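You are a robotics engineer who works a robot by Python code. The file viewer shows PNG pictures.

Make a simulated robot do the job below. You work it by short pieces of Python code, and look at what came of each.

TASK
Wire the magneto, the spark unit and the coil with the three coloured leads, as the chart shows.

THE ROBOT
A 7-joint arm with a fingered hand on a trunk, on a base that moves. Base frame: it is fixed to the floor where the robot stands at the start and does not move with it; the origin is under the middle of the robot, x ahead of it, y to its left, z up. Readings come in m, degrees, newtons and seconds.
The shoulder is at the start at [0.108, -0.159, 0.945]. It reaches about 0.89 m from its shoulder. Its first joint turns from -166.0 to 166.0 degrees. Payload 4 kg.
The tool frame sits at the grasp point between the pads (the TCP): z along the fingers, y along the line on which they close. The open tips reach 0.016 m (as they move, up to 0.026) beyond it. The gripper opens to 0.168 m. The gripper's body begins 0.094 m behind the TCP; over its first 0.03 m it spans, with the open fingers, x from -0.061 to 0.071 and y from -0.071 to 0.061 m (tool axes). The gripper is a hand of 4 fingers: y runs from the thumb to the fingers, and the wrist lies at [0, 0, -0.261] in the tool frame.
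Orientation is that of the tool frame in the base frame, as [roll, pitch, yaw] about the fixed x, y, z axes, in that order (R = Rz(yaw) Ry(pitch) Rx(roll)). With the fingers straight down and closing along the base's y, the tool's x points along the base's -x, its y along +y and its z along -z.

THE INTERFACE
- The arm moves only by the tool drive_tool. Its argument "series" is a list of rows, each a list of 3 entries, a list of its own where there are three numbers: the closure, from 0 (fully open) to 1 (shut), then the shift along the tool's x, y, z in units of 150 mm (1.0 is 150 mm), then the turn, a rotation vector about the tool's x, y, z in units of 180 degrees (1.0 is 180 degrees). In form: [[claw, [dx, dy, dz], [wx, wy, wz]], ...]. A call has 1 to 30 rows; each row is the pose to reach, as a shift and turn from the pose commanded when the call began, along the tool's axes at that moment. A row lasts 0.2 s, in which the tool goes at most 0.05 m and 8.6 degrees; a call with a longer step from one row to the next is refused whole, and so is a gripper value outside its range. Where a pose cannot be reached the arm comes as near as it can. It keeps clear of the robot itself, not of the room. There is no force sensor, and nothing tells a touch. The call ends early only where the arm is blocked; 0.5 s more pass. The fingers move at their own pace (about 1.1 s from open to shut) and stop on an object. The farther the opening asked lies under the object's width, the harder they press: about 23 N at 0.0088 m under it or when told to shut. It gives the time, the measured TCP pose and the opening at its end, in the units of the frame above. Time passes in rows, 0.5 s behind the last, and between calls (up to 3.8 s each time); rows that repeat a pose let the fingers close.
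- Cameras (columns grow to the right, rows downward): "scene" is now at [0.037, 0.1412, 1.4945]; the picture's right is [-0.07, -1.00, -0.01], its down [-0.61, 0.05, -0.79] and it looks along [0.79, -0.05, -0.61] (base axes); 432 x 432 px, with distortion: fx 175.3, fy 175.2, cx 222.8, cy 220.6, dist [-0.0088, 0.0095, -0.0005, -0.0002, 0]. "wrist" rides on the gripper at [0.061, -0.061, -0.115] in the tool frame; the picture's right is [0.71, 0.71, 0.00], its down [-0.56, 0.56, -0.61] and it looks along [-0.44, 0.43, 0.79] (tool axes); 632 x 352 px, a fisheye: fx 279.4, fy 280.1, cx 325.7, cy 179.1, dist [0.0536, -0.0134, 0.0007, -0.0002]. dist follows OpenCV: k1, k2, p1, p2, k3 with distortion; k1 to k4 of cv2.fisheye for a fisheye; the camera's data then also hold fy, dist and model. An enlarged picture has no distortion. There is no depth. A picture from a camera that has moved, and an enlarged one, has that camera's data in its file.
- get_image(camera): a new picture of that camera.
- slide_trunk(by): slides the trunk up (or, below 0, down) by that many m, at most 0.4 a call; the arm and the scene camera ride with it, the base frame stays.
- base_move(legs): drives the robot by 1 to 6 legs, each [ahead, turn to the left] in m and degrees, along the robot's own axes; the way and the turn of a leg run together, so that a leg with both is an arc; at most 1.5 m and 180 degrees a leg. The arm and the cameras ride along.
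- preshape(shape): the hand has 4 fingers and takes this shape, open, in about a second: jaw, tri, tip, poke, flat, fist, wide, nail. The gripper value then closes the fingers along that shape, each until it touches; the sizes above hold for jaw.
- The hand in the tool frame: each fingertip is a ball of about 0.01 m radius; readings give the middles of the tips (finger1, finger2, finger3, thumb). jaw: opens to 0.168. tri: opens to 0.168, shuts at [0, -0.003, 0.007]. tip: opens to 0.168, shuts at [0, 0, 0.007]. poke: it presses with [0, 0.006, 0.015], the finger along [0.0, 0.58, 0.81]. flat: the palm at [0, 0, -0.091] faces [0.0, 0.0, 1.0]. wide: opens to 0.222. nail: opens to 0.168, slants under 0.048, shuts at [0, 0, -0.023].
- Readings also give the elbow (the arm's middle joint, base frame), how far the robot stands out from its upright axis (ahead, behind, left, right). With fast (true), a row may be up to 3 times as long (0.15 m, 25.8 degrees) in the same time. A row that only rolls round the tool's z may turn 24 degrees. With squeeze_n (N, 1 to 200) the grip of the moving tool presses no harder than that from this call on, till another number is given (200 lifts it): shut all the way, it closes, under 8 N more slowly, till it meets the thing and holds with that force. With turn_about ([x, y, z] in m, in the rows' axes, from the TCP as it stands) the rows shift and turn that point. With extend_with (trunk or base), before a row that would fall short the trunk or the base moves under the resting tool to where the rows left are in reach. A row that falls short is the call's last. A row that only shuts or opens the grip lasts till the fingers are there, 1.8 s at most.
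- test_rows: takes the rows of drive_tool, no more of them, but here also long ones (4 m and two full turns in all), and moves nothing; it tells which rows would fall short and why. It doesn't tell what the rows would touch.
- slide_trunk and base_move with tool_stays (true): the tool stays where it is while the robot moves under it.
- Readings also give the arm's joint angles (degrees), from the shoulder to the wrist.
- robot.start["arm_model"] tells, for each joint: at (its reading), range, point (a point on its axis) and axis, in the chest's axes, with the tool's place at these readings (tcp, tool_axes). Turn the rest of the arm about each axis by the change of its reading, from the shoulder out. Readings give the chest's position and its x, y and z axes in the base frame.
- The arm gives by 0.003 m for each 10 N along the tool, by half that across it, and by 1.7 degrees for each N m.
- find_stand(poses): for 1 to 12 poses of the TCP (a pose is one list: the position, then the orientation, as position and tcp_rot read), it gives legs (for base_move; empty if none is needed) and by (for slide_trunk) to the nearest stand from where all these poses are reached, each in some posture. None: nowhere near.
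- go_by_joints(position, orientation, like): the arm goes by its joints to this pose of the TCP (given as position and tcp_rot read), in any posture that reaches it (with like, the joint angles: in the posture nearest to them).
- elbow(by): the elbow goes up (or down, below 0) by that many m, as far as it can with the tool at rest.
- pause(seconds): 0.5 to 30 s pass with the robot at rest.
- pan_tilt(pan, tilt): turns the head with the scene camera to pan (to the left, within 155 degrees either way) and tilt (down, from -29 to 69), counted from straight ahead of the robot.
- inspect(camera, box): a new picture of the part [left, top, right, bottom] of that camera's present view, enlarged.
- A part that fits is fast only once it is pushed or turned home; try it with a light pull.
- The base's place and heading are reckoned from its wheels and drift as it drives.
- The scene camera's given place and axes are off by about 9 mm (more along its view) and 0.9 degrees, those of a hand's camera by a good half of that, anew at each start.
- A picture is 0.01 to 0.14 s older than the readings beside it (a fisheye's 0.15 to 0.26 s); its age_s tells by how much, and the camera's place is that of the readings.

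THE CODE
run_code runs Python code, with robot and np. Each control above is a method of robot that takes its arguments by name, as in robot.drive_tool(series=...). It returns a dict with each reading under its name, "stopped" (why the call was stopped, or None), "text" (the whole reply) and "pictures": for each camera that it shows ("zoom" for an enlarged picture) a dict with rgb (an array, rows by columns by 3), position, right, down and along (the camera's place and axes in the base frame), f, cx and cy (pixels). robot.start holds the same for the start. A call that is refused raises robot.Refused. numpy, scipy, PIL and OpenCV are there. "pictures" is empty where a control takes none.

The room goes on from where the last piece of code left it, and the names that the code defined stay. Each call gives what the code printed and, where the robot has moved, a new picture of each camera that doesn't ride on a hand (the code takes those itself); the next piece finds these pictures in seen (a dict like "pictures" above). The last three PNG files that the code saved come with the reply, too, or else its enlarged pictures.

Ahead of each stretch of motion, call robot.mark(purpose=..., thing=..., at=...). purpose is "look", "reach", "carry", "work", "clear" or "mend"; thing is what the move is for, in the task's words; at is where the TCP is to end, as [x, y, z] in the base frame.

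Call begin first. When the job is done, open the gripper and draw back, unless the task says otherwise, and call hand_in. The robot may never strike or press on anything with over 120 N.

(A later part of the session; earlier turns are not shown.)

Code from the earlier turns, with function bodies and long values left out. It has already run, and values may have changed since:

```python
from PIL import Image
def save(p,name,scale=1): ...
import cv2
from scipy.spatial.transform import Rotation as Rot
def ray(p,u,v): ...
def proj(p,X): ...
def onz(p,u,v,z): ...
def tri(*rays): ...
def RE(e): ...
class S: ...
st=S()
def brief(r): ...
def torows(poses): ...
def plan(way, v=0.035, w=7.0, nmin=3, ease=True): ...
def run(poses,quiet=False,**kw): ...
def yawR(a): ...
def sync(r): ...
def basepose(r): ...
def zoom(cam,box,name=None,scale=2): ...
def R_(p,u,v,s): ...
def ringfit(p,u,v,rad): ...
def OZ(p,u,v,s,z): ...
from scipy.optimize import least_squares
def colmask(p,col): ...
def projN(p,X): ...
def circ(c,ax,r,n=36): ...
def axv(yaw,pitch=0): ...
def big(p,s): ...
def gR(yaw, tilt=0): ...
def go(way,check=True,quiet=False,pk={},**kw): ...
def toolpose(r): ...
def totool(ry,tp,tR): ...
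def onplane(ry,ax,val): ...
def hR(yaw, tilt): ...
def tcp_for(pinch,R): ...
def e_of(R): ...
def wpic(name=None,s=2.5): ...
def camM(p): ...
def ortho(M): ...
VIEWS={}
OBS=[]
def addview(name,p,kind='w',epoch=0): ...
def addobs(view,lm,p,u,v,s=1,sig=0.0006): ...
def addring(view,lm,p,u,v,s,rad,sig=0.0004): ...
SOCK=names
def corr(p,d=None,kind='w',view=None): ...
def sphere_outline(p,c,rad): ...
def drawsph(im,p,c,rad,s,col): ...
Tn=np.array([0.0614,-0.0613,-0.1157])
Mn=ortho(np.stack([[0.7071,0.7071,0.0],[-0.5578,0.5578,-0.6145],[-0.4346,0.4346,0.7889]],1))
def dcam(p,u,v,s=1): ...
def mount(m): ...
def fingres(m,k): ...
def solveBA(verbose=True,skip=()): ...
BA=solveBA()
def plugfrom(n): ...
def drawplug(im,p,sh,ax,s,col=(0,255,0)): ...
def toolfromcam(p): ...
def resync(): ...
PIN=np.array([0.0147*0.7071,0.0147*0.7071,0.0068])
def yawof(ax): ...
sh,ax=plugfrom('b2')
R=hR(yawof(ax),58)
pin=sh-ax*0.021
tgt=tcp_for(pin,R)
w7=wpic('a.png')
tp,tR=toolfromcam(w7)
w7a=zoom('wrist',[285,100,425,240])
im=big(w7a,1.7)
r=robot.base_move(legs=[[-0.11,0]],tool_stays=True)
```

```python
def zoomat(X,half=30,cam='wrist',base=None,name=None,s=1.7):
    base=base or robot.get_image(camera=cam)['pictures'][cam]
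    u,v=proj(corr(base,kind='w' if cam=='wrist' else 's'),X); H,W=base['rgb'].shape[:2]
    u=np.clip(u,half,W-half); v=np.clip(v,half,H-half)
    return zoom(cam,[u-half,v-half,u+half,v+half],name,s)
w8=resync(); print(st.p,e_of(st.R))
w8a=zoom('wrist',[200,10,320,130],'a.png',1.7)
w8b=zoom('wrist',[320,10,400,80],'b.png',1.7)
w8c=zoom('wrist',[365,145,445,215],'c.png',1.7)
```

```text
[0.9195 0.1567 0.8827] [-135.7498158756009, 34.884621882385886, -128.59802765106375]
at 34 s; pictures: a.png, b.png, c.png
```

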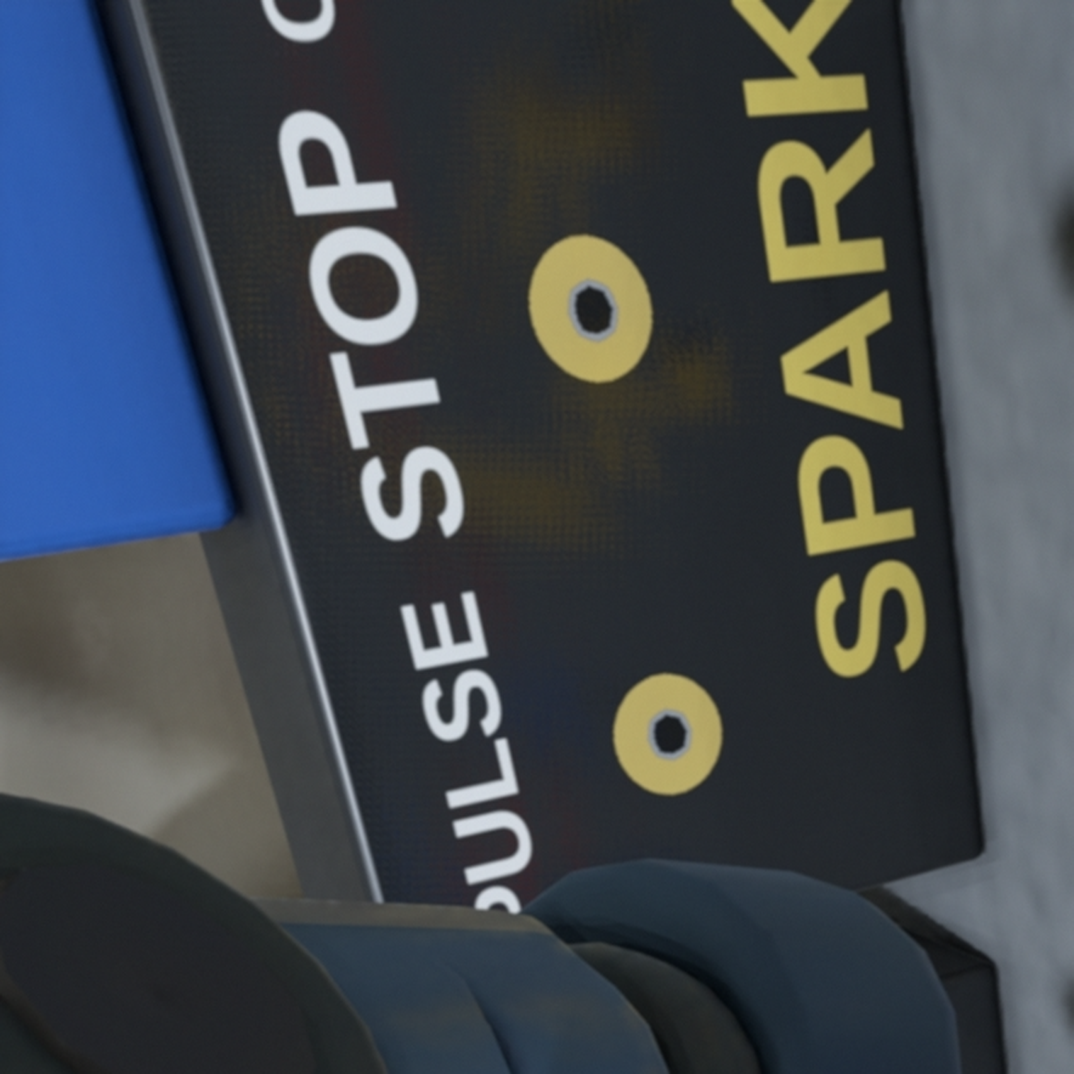

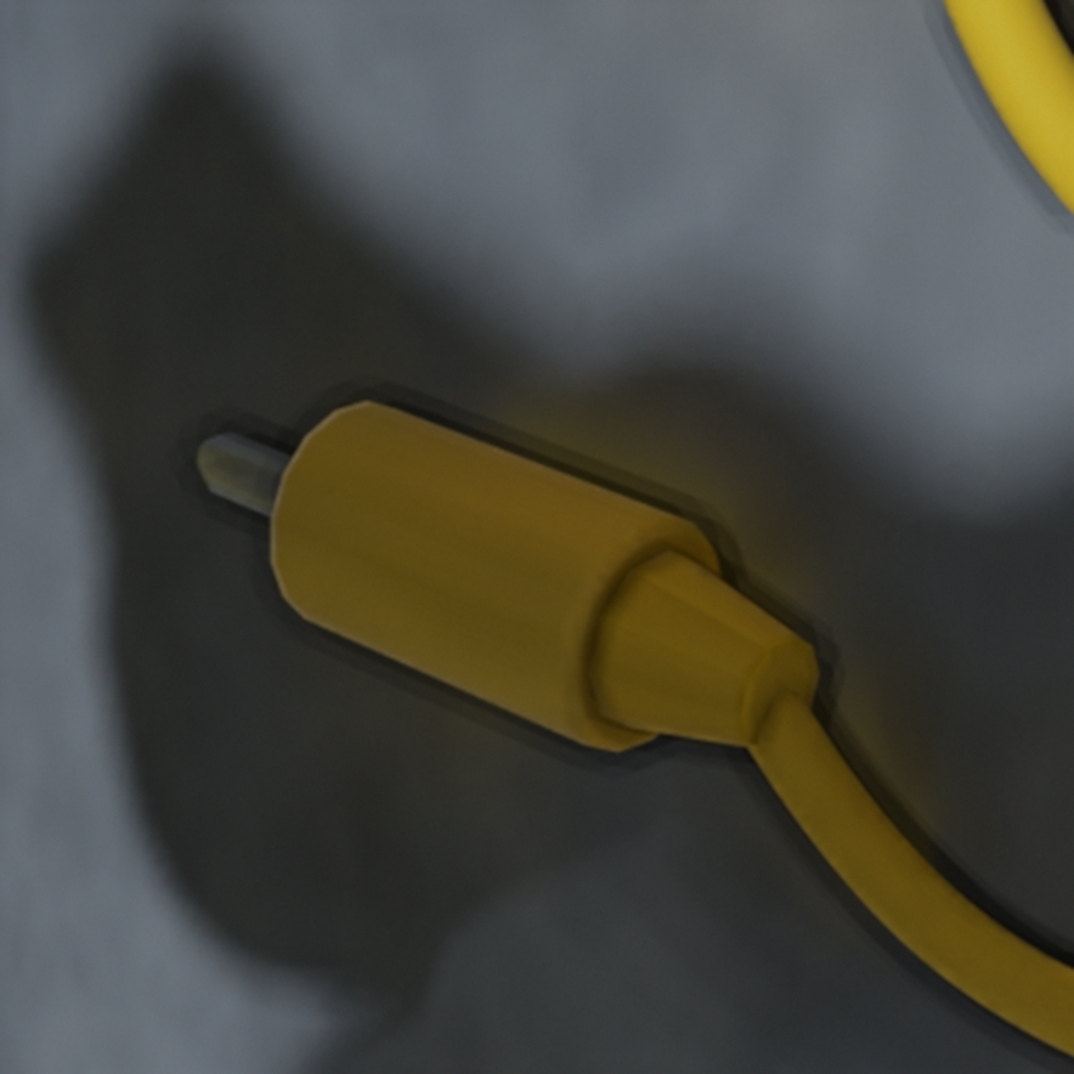

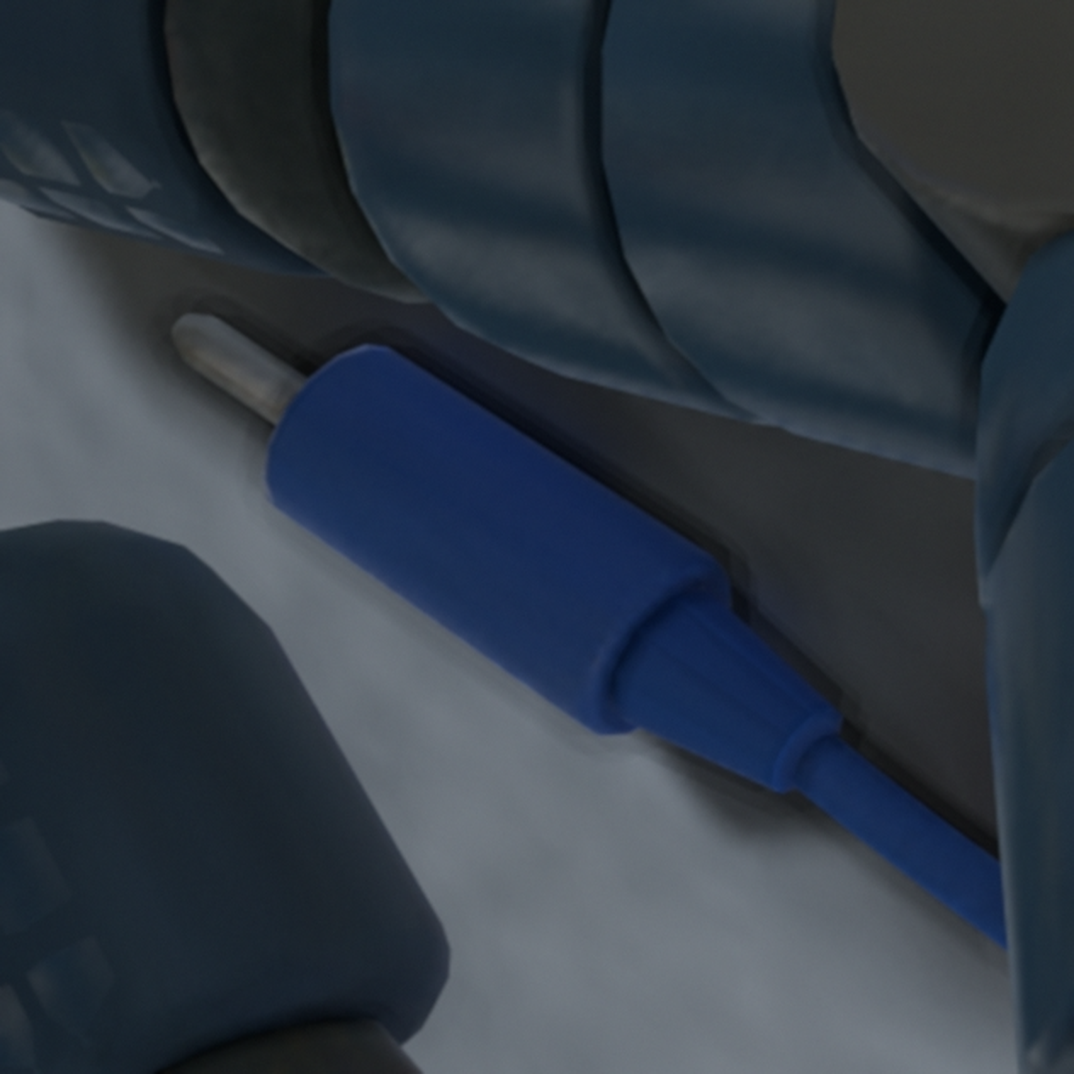

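```python
for v in VIEWS.values(): v['epoch']=1
addview('w8',w8a)
for n,(u,v) in dict(sP=(668,734),sS=(591,308)).items(): addring('w8',n,w8a,u,v,1.7,55)
addobs('w8','spBL',w8a,984,855,1.7,.001)
addobs('w8','y1e',w8b,784,696,1.7,.001); addobs('w8','y1t',w8b,202,459,1.7,.001)
addobs('w8','b1e',w8c,813,758,1.7,.001); addobs('w8','b1t',w8c,178,325,1.7,.001)
s8=robot.get_image(camera='scene')['pictures']['scene']; addview('s8',s8,'s')
za=zoomat(BA['L']['mP'],36,'scene',s8); zb=zoomat(BA['L']['sO'],36,'scene',s8)
for n in SOCK:
    p=za if n in('mL','mC','mP','sP') else zb
    u,v=projN(corr(p,kind='s'),BA['L'][n]); c=addring('s8',n,p,u,v,1,13); print(n,c-[u,v])
BA=solveBA()
for l,X in BA['L'].items(): print(l,X)
```

```text
mL [ 0.114  -0.1876]
mC [ 0.1957 -0.1904]
mP [-0.1176 -0.03  ]
sP [ 0.2811 -0.0175]
sS [ 0.1993 -0.272 ]
sC [ 0.2903 -0.0818]
sO [0.0992 0.0431]
cF [ 0.6726 -0.1538]
cE [0.681  0.1009]
cost 23.782793857847324 n 76
wrist mount mm [-1.616  -1.7312  4.495 ] +- [0.2533 0.784  1.0069] deg [-0.0648 -0.1554 -0.0925] +- [0.0973 0.0832 0.0839]
scene mount mm [ 0.6818 -6.459   3.1248] deg [ 0.1178  0.0054 -0.0586]
zt,zs,x0,k [0.8049 0.8492 1.0554 0.018 ] +- [0.0008 0.0007 0.0009 0.0031]
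epochs {0: array([0., 0., 0.]), 1: array([-0.0007, -0.0005, -0.0024])} kn [ 0.0623 -0.0429  0.0111  0.0111]
s4 [-0.085  -0.0295 -0.0073] [ 0.0069 -0.0164 -0.0194]
w3 [ 0.1914  0.0373 -0.0877] [-0.0191 -0.0039  0.0473]
w5 [ 0.2946 -0.0459  0.748 ] [ 0.0225  0.0435 -0.05  ]
w6 [-0.1982 -0.1044 -0.6003] [ 0.0096 -0.0188  0.0092]
w8 [-0.0209  0.0764  0.0452] [-0.0078  0.002  -0.0142]
s8 [0.0873 0.0103 0.0172] [-0.0061  0.0164  0.019 ]
  big w5 sO 2.0
fing [-0.6 -0.3  0.3 -0.3  0.9 -0.3  0.6  0.7 -0.1  1.1 -1.8  0.1 -0.6  0.5
 -0.6  0.   0. ]
b1e [0.9081 0.1979 0.811 ]
b1t [0.956  0.19   0.8109]
b2e [0.9022 0.1591 0.8109]
b2t [0.9512 0.1528 0.8109]
cE [ 1.0513 -0.1286  0.8492]
cF [ 1.0522 -0.079   0.8492]
mC [1.0581 0.2494 0.8492]
mL [1.059  0.2972 0.8492]
mP [1.0572 0.2015 0.8492]
magBL [1.0605 0.3224 0.805 ]
magBR [1.0577 0.175  0.805 ]
r1e [ 0.8359 -0.0238  0.8108]
r1t [ 0.8295 -0.0728  0.811 ]
r2e [ 0.7973 -0.0188  0.8109]
r2t [ 0.7907 -0.0679  0.8109]
sC [1.0545 0.0424 0.8492]
sO [ 1.0535 -0.0034  0.8492]
sP [1.0561 0.134  0.8491]
sS [1.0552 0.0882 0.8492]
spBL [1.0573 0.159  0.805 ]
y1e [0.9526 0.1067 0.8109]
y1t [1.0013 0.0952 0.8109]
y2e [0.9442 0.0688 0.8109]
y2t [0.9909 0.058  0.8109]
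at 34 s; pictures: 100_zoom.png, 101_zoom.png
```

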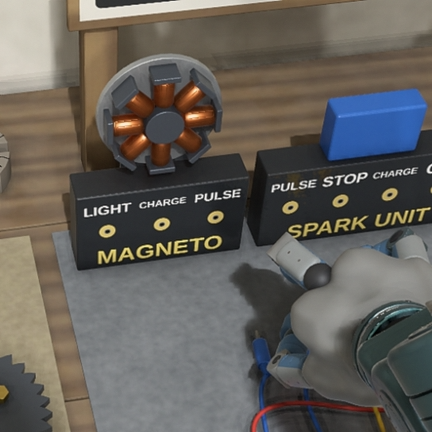

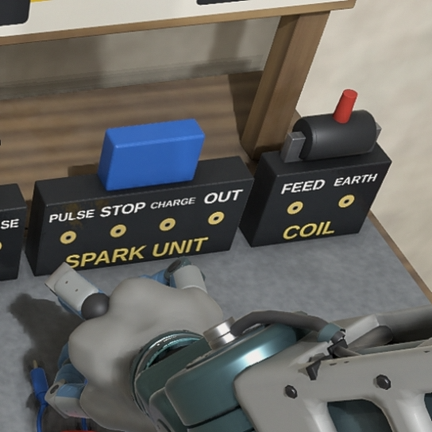

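```python
resync()
sh,ax=plugfrom('b2'); R=hR(yawof(ax),58); pin=sh-ax*0.021; pin[2]=0.8295
tgt=tcp_for(pin,R); print(tgt)
robot.mark(purpose='reach',thing='blue lead plug',at=[float(x) for x in tgt-[0,0,0.015]])
r=go([(tgt,R,0.78)],pk=dict(v=0.02))
```

```text
[0.9191 0.1569 0.8456]
t 35.1 pos [0.9198, 0.1566, 0.8449] rot [-131.5, 36.7, -125.1] w 0.0383 stopped None
  q [70.1, -105.9, 29.1, 133.5, 31.2, -32.2, -99.4] elbow [0.5774, 0.1738, 1.2353] base [0.3505, 0.2887, -11.9] trunk [-0.508, 0.082]
  tips [[0.0282, -0.0001, 0.0067], [-0.0004, 0.0274, 0.0068], [-0.0283, 0.0002, 0.0067], [-0.0001, -0.0296, 0.0065]]
  err mm [ 0.7264 -0.3066 -0.6696] deg [-0.1038  0.1055  0.1824]
at 35 s; pictures: scene
```

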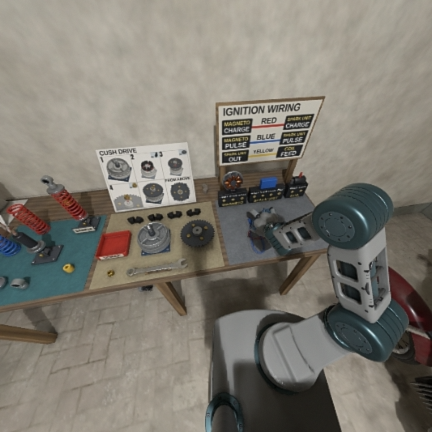

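```python
w7=wpic('a.png'); tp,tR=toolfromcam(w7); print(tp,e_of(tR),'target',tgt,e_of(R))
w7a=zoom('wrist',[285,100,425,240]); im=big(w7a,1.7); drawplug(im,corr(w7a),sh,ax,1.7); Image.fromarray(im).save('b.png')
zD=zoomat(pin,36,'scene',name='c.png',s=2.5)
```

```text
[0.9196 0.1574 0.8449] [-131.52836452475196, 36.76249047930341, -125.067743933153] target [0.9191 0.1569 0.8456] [-131.46699062595428, 36.84559088158061, -125.2626593491577]
at 35 s; pictures: a.png, b.png, c.png
```

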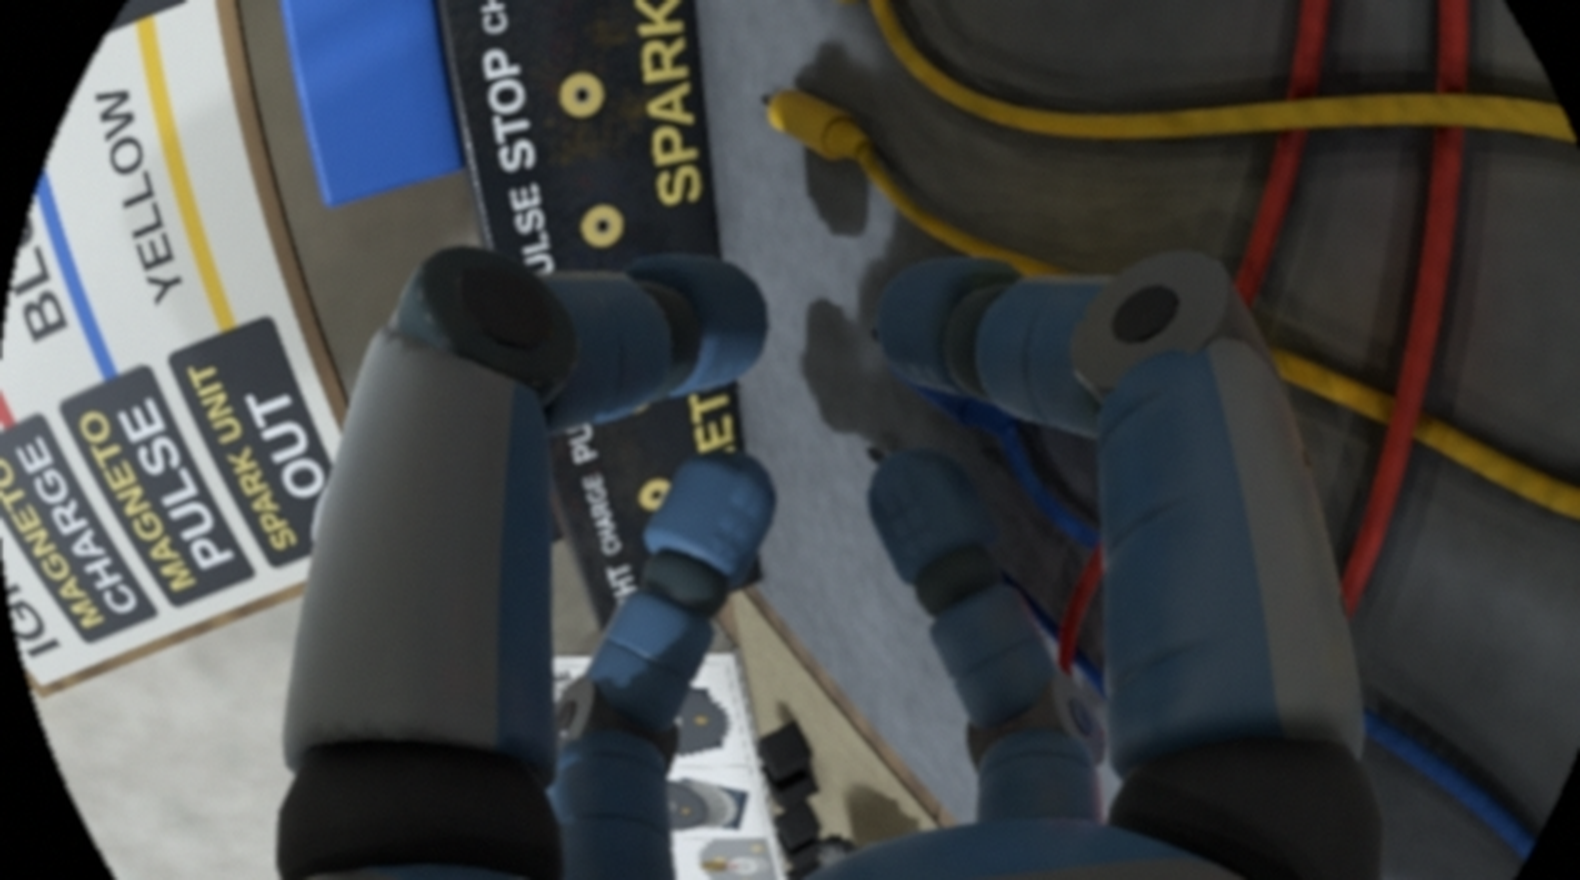

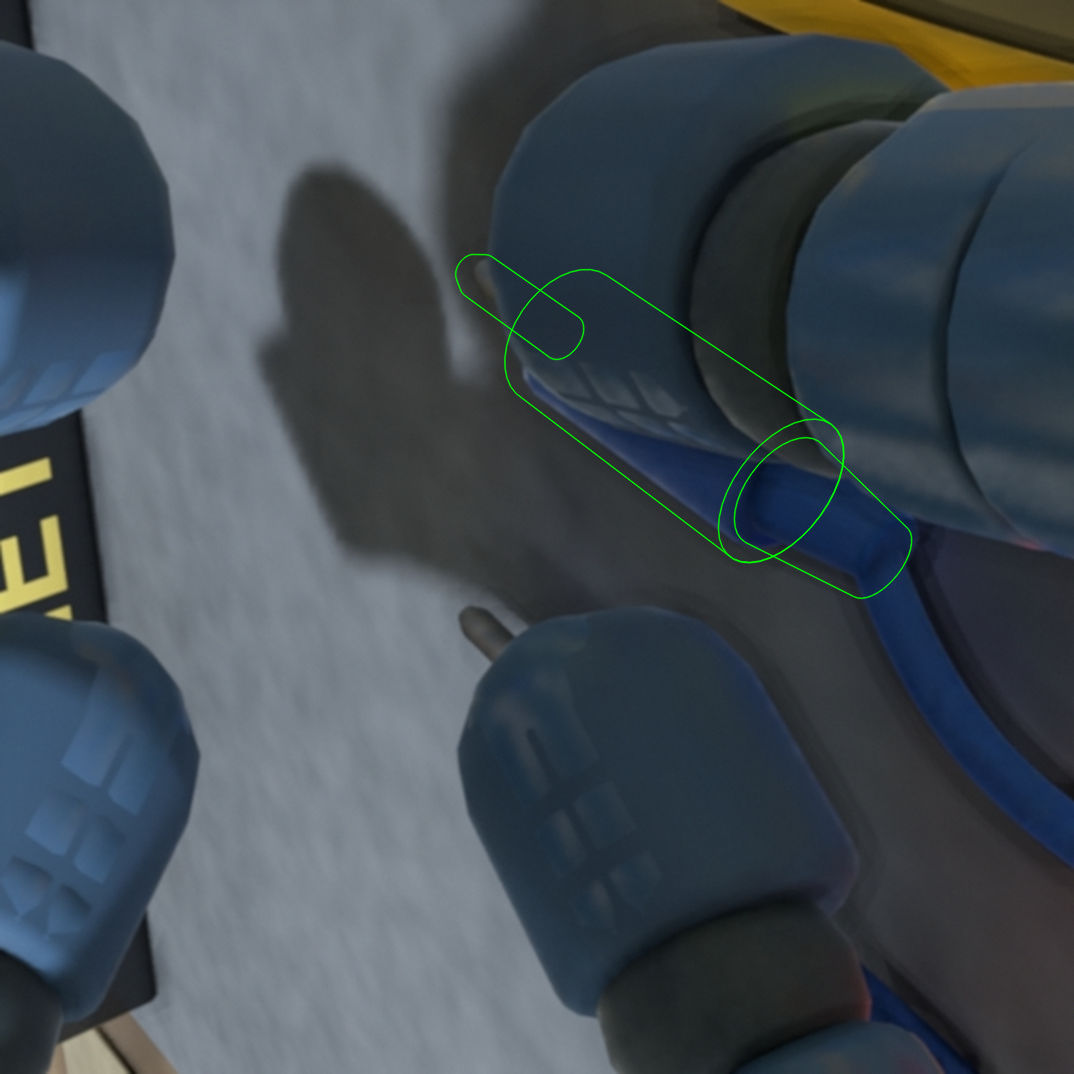

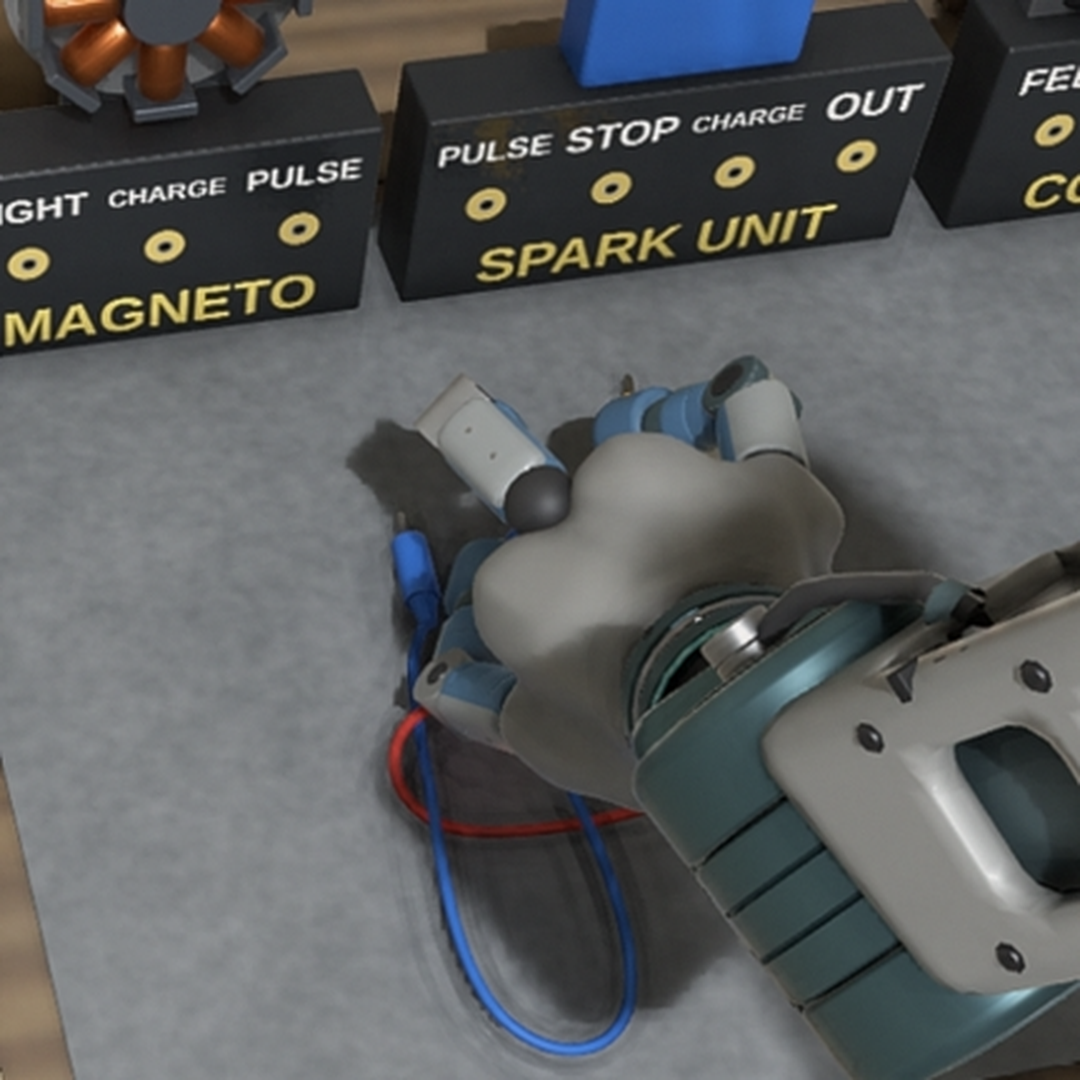

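```python
def ringsin(view,base,socks,half=26,save_=None,sig=0.0004):
    ims=[]
    for n in socks:
        z=zoomat(BA['L'][n],half,'wrist',base); c=corr(z); uv=projN(c,BA['L'][n]); D=(BA['L'][n]-c['position'])@c['along']
        rad=z['f']*0.007/D*1.45
        cc=addring(view,n,z,uv[0],uv[1],1,rad,sig); print(n,'offset mm',(cc-uv)*D/z['f']*1e3)
        im=z['rgb'].copy(); cv2.drawMarker(im,tuple(int(round(x)) for x in cc),(255,0,0),cv2.MARKER_CROSS,20); cv2.drawMarker(im,tuple(int(round(x)) for x in uv),(0,255,0),cv2.MARKER_TILTED_CROSS,20); ims.append(im)
    if save_: Image.fromarray(np.hstack(ims)).save(save_)
addview('w7',w7a)
ringsin('w7',w7,['sP','sS'],save_='a.png')
addobs('w7','b1t',w7a,466,612,1.7,.001)
z=zoom('wrist',[365,140,425,195]); im=big(z,1.7); im=np.clip(im*2.5,0,255).astype(np.uint8); drawplug(im,corr(z),sh,ax,1.7); Image.fromarray(im).save('b.png'); w7b=z
w7c=zoom('wrist',[295,20,365,80],'c.png',1.7)
```

```text
sP offset mm [1.8574 0.9005]
sS offset mm [1.9148 1.2929]
at 35 s; pictures: a.png, b.png, c.png
```

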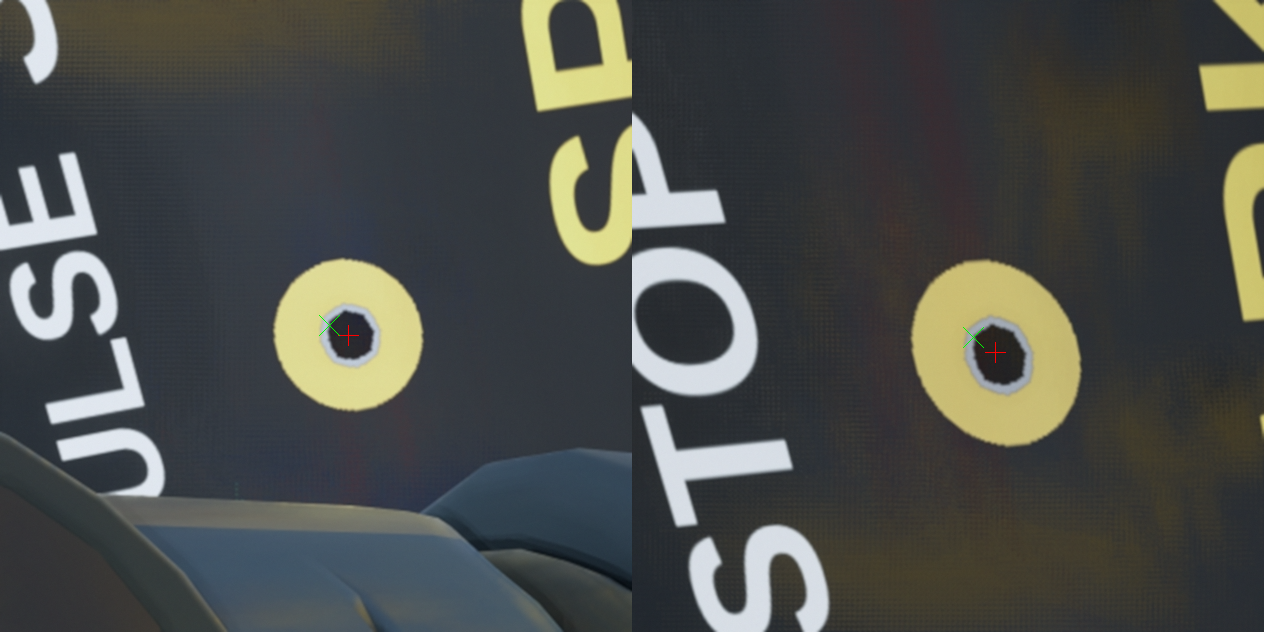

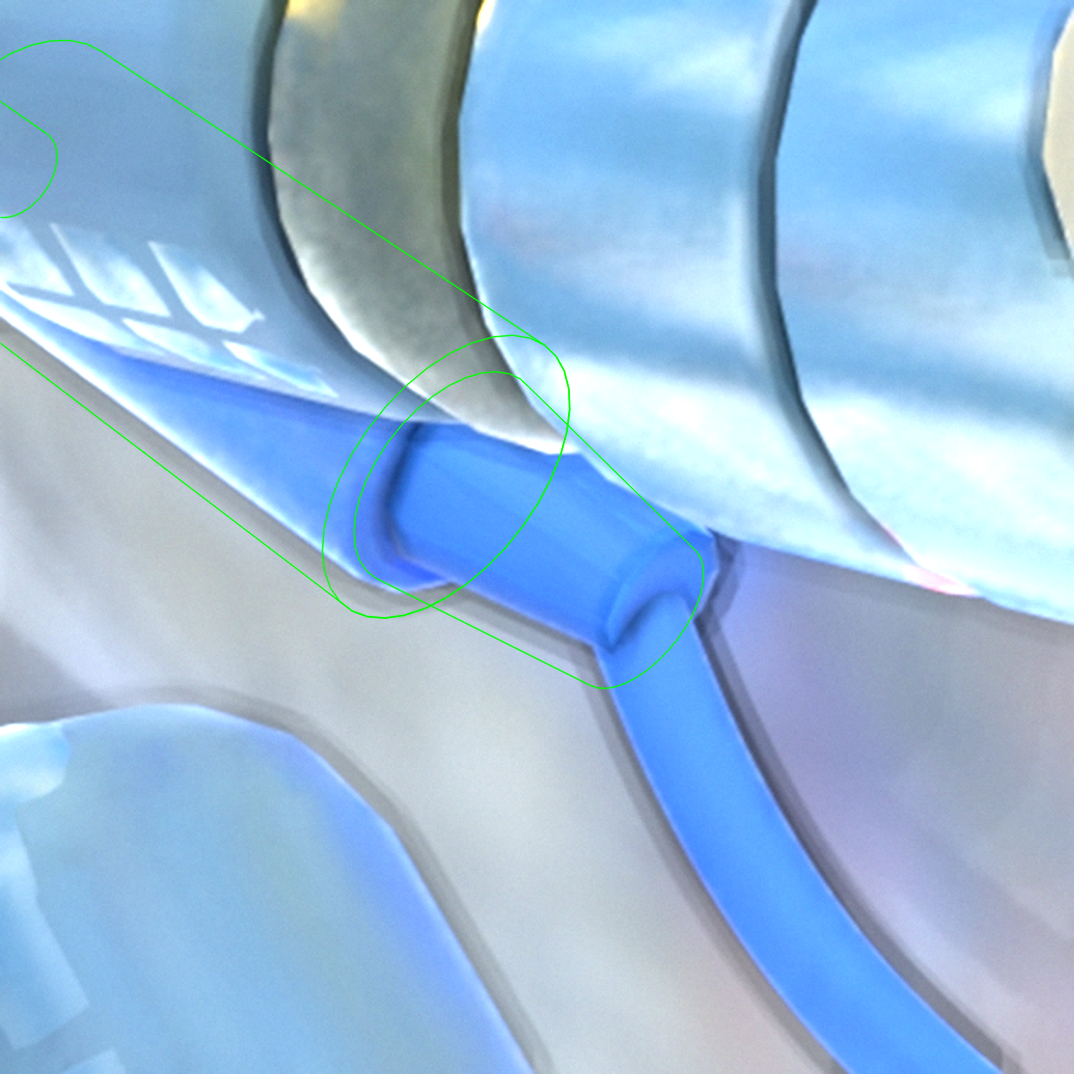

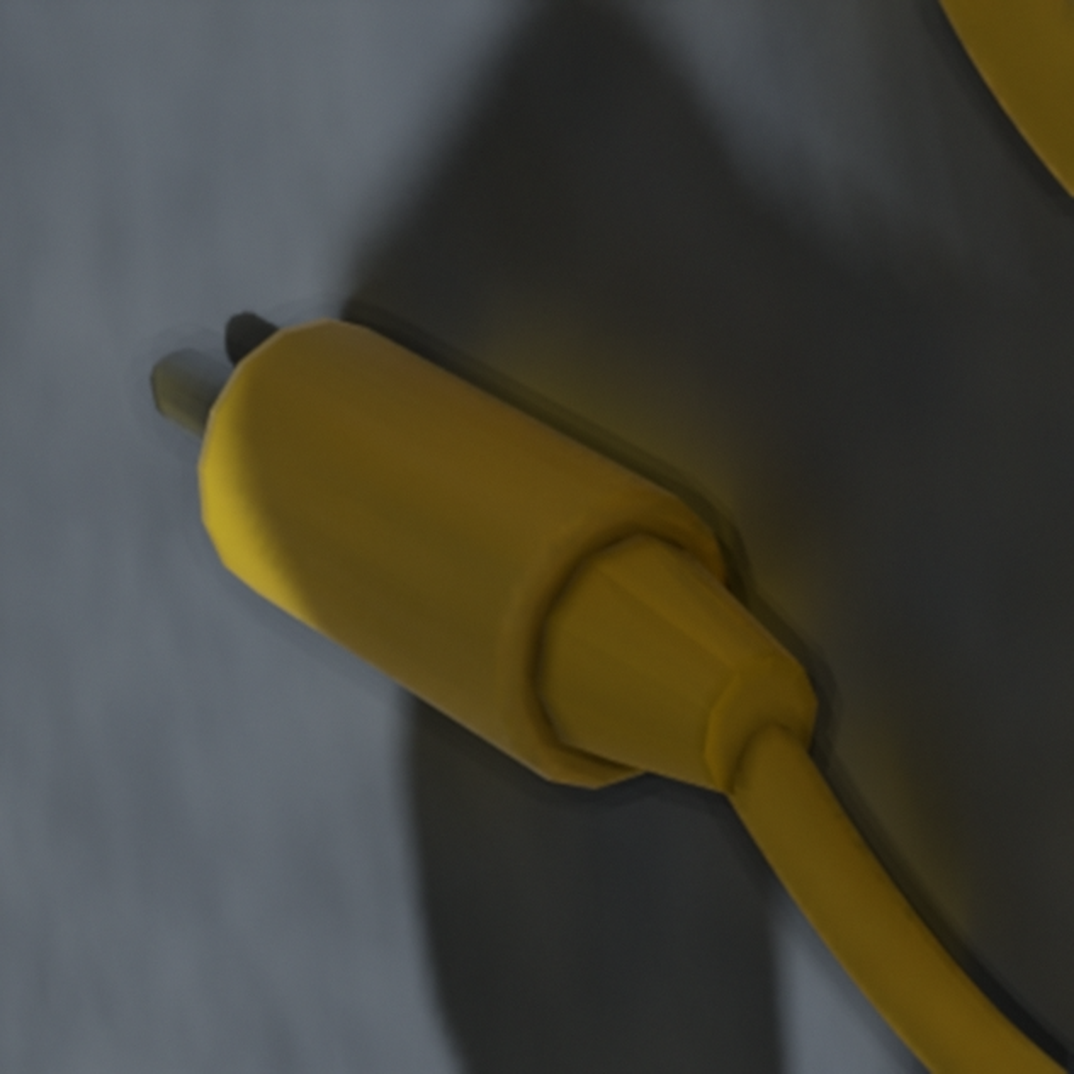

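```python
addobs('w7','b2e',w7b,661,596,1.7,.001); addobs('w7','y1e',w7c,766,728,1.7,.001); addobs('w7','y1t',w7c,160,378,1.7,.0015); addobs('w7','b2t',w7a,481,268,1.7,.002)
VS=[0.0009,0.0025]
def solveBA(verbose=True,skip=()):
    obs=[o for o in OBS if o[0] not in skip]
    lms=sorted({o[1] for o in obs}); vs=[v for v in VIEWS if v not in skip]; eps=sorted({VIEWS[v]['epoch'] for v in vs}-{0})
    def unpack(x):
        d={}
        d['w']=x[0:6]; d['s']=x[6:12]; d['zt'],d['zs'],d['x0'],d['k']=x[12:16]; d['kn']=x[16:20]; i=20
        d['ep']={0:np.zeros(3)}
        for e in eps: d['ep'][e]=x[i:i+3]; i+=3
        d['v']={}
        for v in vs: d['v'][v]=x[i:i+6]; i+=6
        d['L']={l:x[i+3*j:i+3*j+3] for j,l in enumerate(lms)}
        return d
    def vpose(d,v):
        V=VIEWS[v]; m=d[V['kind']]+d['v'][v]; pos=V['pos']+V['M']@m[:3]; M=V['M']@cv2.Rodrigues(m[3:].copy())[0]
        e=d['ep'][V['epoch']]; Z=cv2.Rodrigues(np.array([0,0,e[2]]))[0]; c=np.array([0.9,0.1,0])
        return Z@(pos-c)+c+[e[0],e[1],0],Z@M
    DC=np.array([o[2]/np.linalg.norm(o[2]) for o in obs]); SG=np.array([o[3] for o in obs])
    def res(x):
        d=unpack(x); P={v:vpose(d,v) for v in vs}
        c=np.array([P[o[0]][1].T@(d['L'][o[1]]-P[o[0]][0]) for o in obs]); c/=np.linalg.norm(c,axis=1)[:,None]
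        out=list((np.cross(c,DC)/SG[:,None]).ravel())
        out+=fingres(d['w'],d['kn'])
        out+=list(d['w'][:3]/0.004)+list(d['w'][3:]/0.006)+list(d['s'][:3]/0.007)+list(d['s'][3:]/0.011)
        for e in eps: out+=list(d['ep'][e]/[0.01,0.01,0.02])
        for v in vs:
            k=1 if VIEWS[v]['kind']=='w' else 0.4
            out+=list(d['v'][v][:3]/VS[0]/k)+list(d['v'][v][3:]/VS[1]/k)
        for l,X in d['L'].items():
            if l in SOCK: out+=[(X[2]-d['zs'])/0.0001,(X[0]-d['x0']-d['k']*(X[1]-0.1))/0.0002]
            elif l in('spBL','magBR','magBL','spBR','coBL'): out+=[(X[2]-d['zt'])/0.0003,(X[0]-d['x0']-d['k']*(X[1]-0.1))/0.001]
            else: out+=[(X[2]-d['zt']-0.006)/0.0004]
        return np.array(out)
    i=20+3*len(eps)+6*len(vs); x=np.zeros(i+3*len(lms)); x[12:20]=[0.803,0.847,1.053,0.013,0.066,-0.042,0.011,0.011]
    for j,l in enumerate(lms):
        v,_,dc,_=[o for o in obs if o[1]==l][0]; V=VIEWS[v]; D=V['M']@dc; z=0.847 if l in SOCK else 0.807
        x[i+3*j:i+3*j+3]=V['pos']+D*(z-V['pos'][2])/D[2]
    so=least_squares(res,x,loss='soft_l1',f_scale=2,x_scale=0.001); d=unpack(so.x)
    C=np.linalg.inv(so.jac.T@so.jac); sd=np.sqrt(np.diag(C))
    if verbose:
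        print('cost',so.cost,'n',len(obs)); print('wrist mount mm',d['w'][:3]*1e3,'+-',sd[:3]*1e3,'deg',np.degrees(d['w'][3:]),'+-',np.degrees(sd[3:6]))
        print('zt,zs,x0,k',so.x[12:16],'+-',sd[12:16]); print('kn',d['kn'])
        for v in vs[-6:]: print(v,d['v'][v][:3]*1e3,np.degrees(d['v'][v][3:]))
        r=so.fun
        for j,o in enumerate(obs):
            e=np.linalg.norm(r[3*j:3*j+3])
            if e>2: print('  big',o[0],o[1],round(e,1))
    return d
BA=solveBA()
def truetool(p,view):
    c=corr(p,view=view); T,M=mount(BA['w']); Rm=camM(c)@M.T; return c['position']-Rm@T,Rot.from_matrix(Rm)
tp,tR=truetool(w7a,'w7'); print('true tool',tp,e_of(tR),'read',toolfromcam(w7a)[0])
sh,ax=plugfrom('b2'); print(sh,yawof(ax))
def relplug(X,sh,ax): 
    d=X-sh; return np.array([-d@ax,d@np.cross([0,0,1],ax),d[2]])*1e3
print('pinch s,lat,up',relplug(tp+tR.apply(PIN),sh,ax))
for t in ([0.0284,0,0.0068],[0,0.0284,0.0068]): print(relplug(tp+tR.apply(t),sh,ax))
im=big(w7a,1.7); drawplug(im,corr(w7a,view='w7'),sh,ax,1.7); Image.fromarray(im).save('a.png')
```

```text
cost 20.643428177099178 n 83
wrist mount mm [-1.5886 -1.1084  4.1834] +- [0.3185 1.0413 1.6967] deg [-0.0456 -0.1634 -0.0701] +- [0.113  0.1141 0.0858]
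zt,zs,x0,k [0.8041 0.8486 1.0563 0.0168] +- [0.0013 0.0013 0.0016 0.0033]
kn [ 0.0621 -0.0437  0.011   0.0111]
w3 [ 0.3292 -0.0583 -0.3553] [-0.0177  0.0062  0.0728]
w5 [ 0.5478 -0.2143  1.5702] [ 0.0804  0.0874 -0.0882]
w6 [ 0.1055 -0.2278 -0.5984] [ 0.     -0.0068  0.0173]
w8 [0.2389 0.2046 0.5077] [-0.0464  0.0365 -0.0754]
s8 [0.0306 0.0208 0.0216] [-0.0108  0.0041  0.0039]
w7 [-0.9737  0.1532 -0.6779] [ 0.0469 -0.0368  0.096 ]
true tool [0.9197 0.157  0.8461] [-131.59574072857427, 36.800075000786606, -125.19995644807578] read [0.9196 0.1574 0.8449]
[0.9387 0.1553 0.81  ] -7.167810794347872
pinch s,lat,up [21.1532 -0.6552 20.0484]
[ 24.0264 -20.7346  15.487 ]
[24.0019 19.429  15.4927]
at 35 s; pictures: a.png
```

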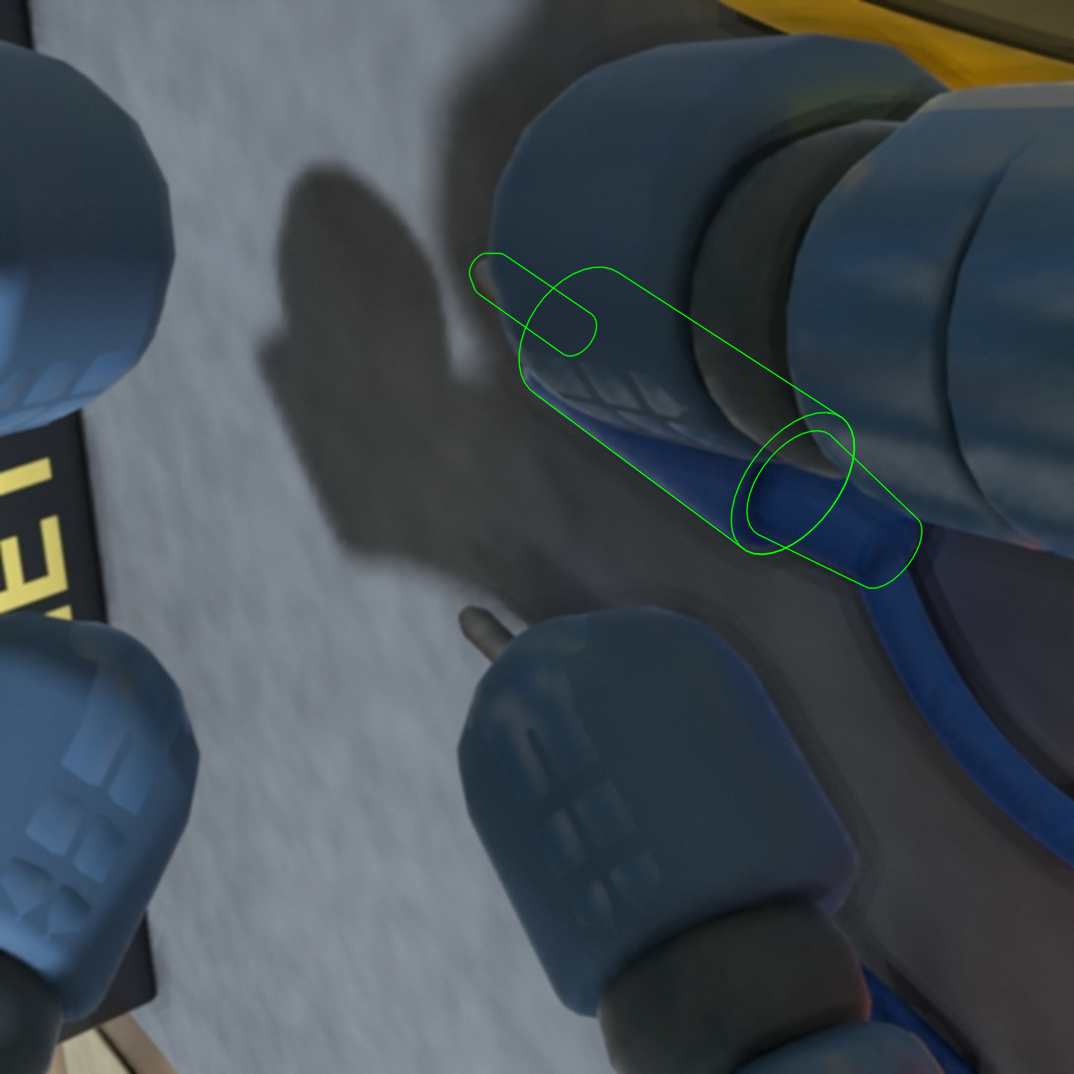

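```python
lat=np.cross([0,0,1],ax); resync(); p0=st.p.copy()
r=go([(st.p+lat*0.00065+[0,0,-0.0125],st.R,0.78)],pk=dict(v=0.006))
```

```text
t 36.5 pos [0.9209, 0.1559, 0.8315] rot [-131.7, 36.7, -125.1] w 0.0383 stopped None
  q [70.0, -105.9, 31.9, 132.9, 31.9, -33.9, -98.0] elbow [0.5907, 0.1752, 1.2262] base [0.3505, 0.2887, -11.9] trunk [-0.508, 0.082]
  tips [[0.0282, -0.0001, 0.0067], [-0.0004, 0.0274, 0.0068], [-0.0283, 0.0002, 0.0067], [-0.0001, -0.0296, 0.0065]]
  err mm [ 1.171  -2.1459 -0.931 ] deg [0.0279 0.1485 0.0704]
at 37 s; pictures: scene
```

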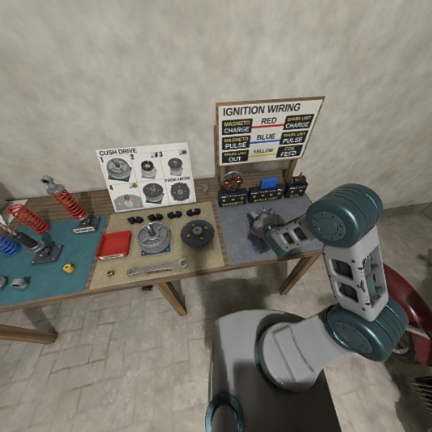

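```python
w9=wpic('a.png'); tp,tR=toolfromcam(w9); print(tp,e_of(tR),'cmd',st.p)
w9a=zoom('wrist',[285,100,425,240]); addview('w9',w9a); ringsin('w9',w9,['sP','sS'])
im=np.clip(big(w9a,1.7)*1.8,0,255).astype(np.uint8); Image.fromarray(im).save('b.png')
w9c=zoomat(BA['L']['y1e']*0.5+BA['L']['y1t']*0.5,35,name='c.png')
```

```text
[0.9208 0.1572 0.8329] [-131.55566874288914, 36.61214921802238, -125.07557073848274] cmd [0.9197 0.158  0.8324]
sP offset mm [0.3394 0.1633]
sS offset mm [0.3487 0.4551]
at 37 s; pictures: a.png, b.png, c.png
```

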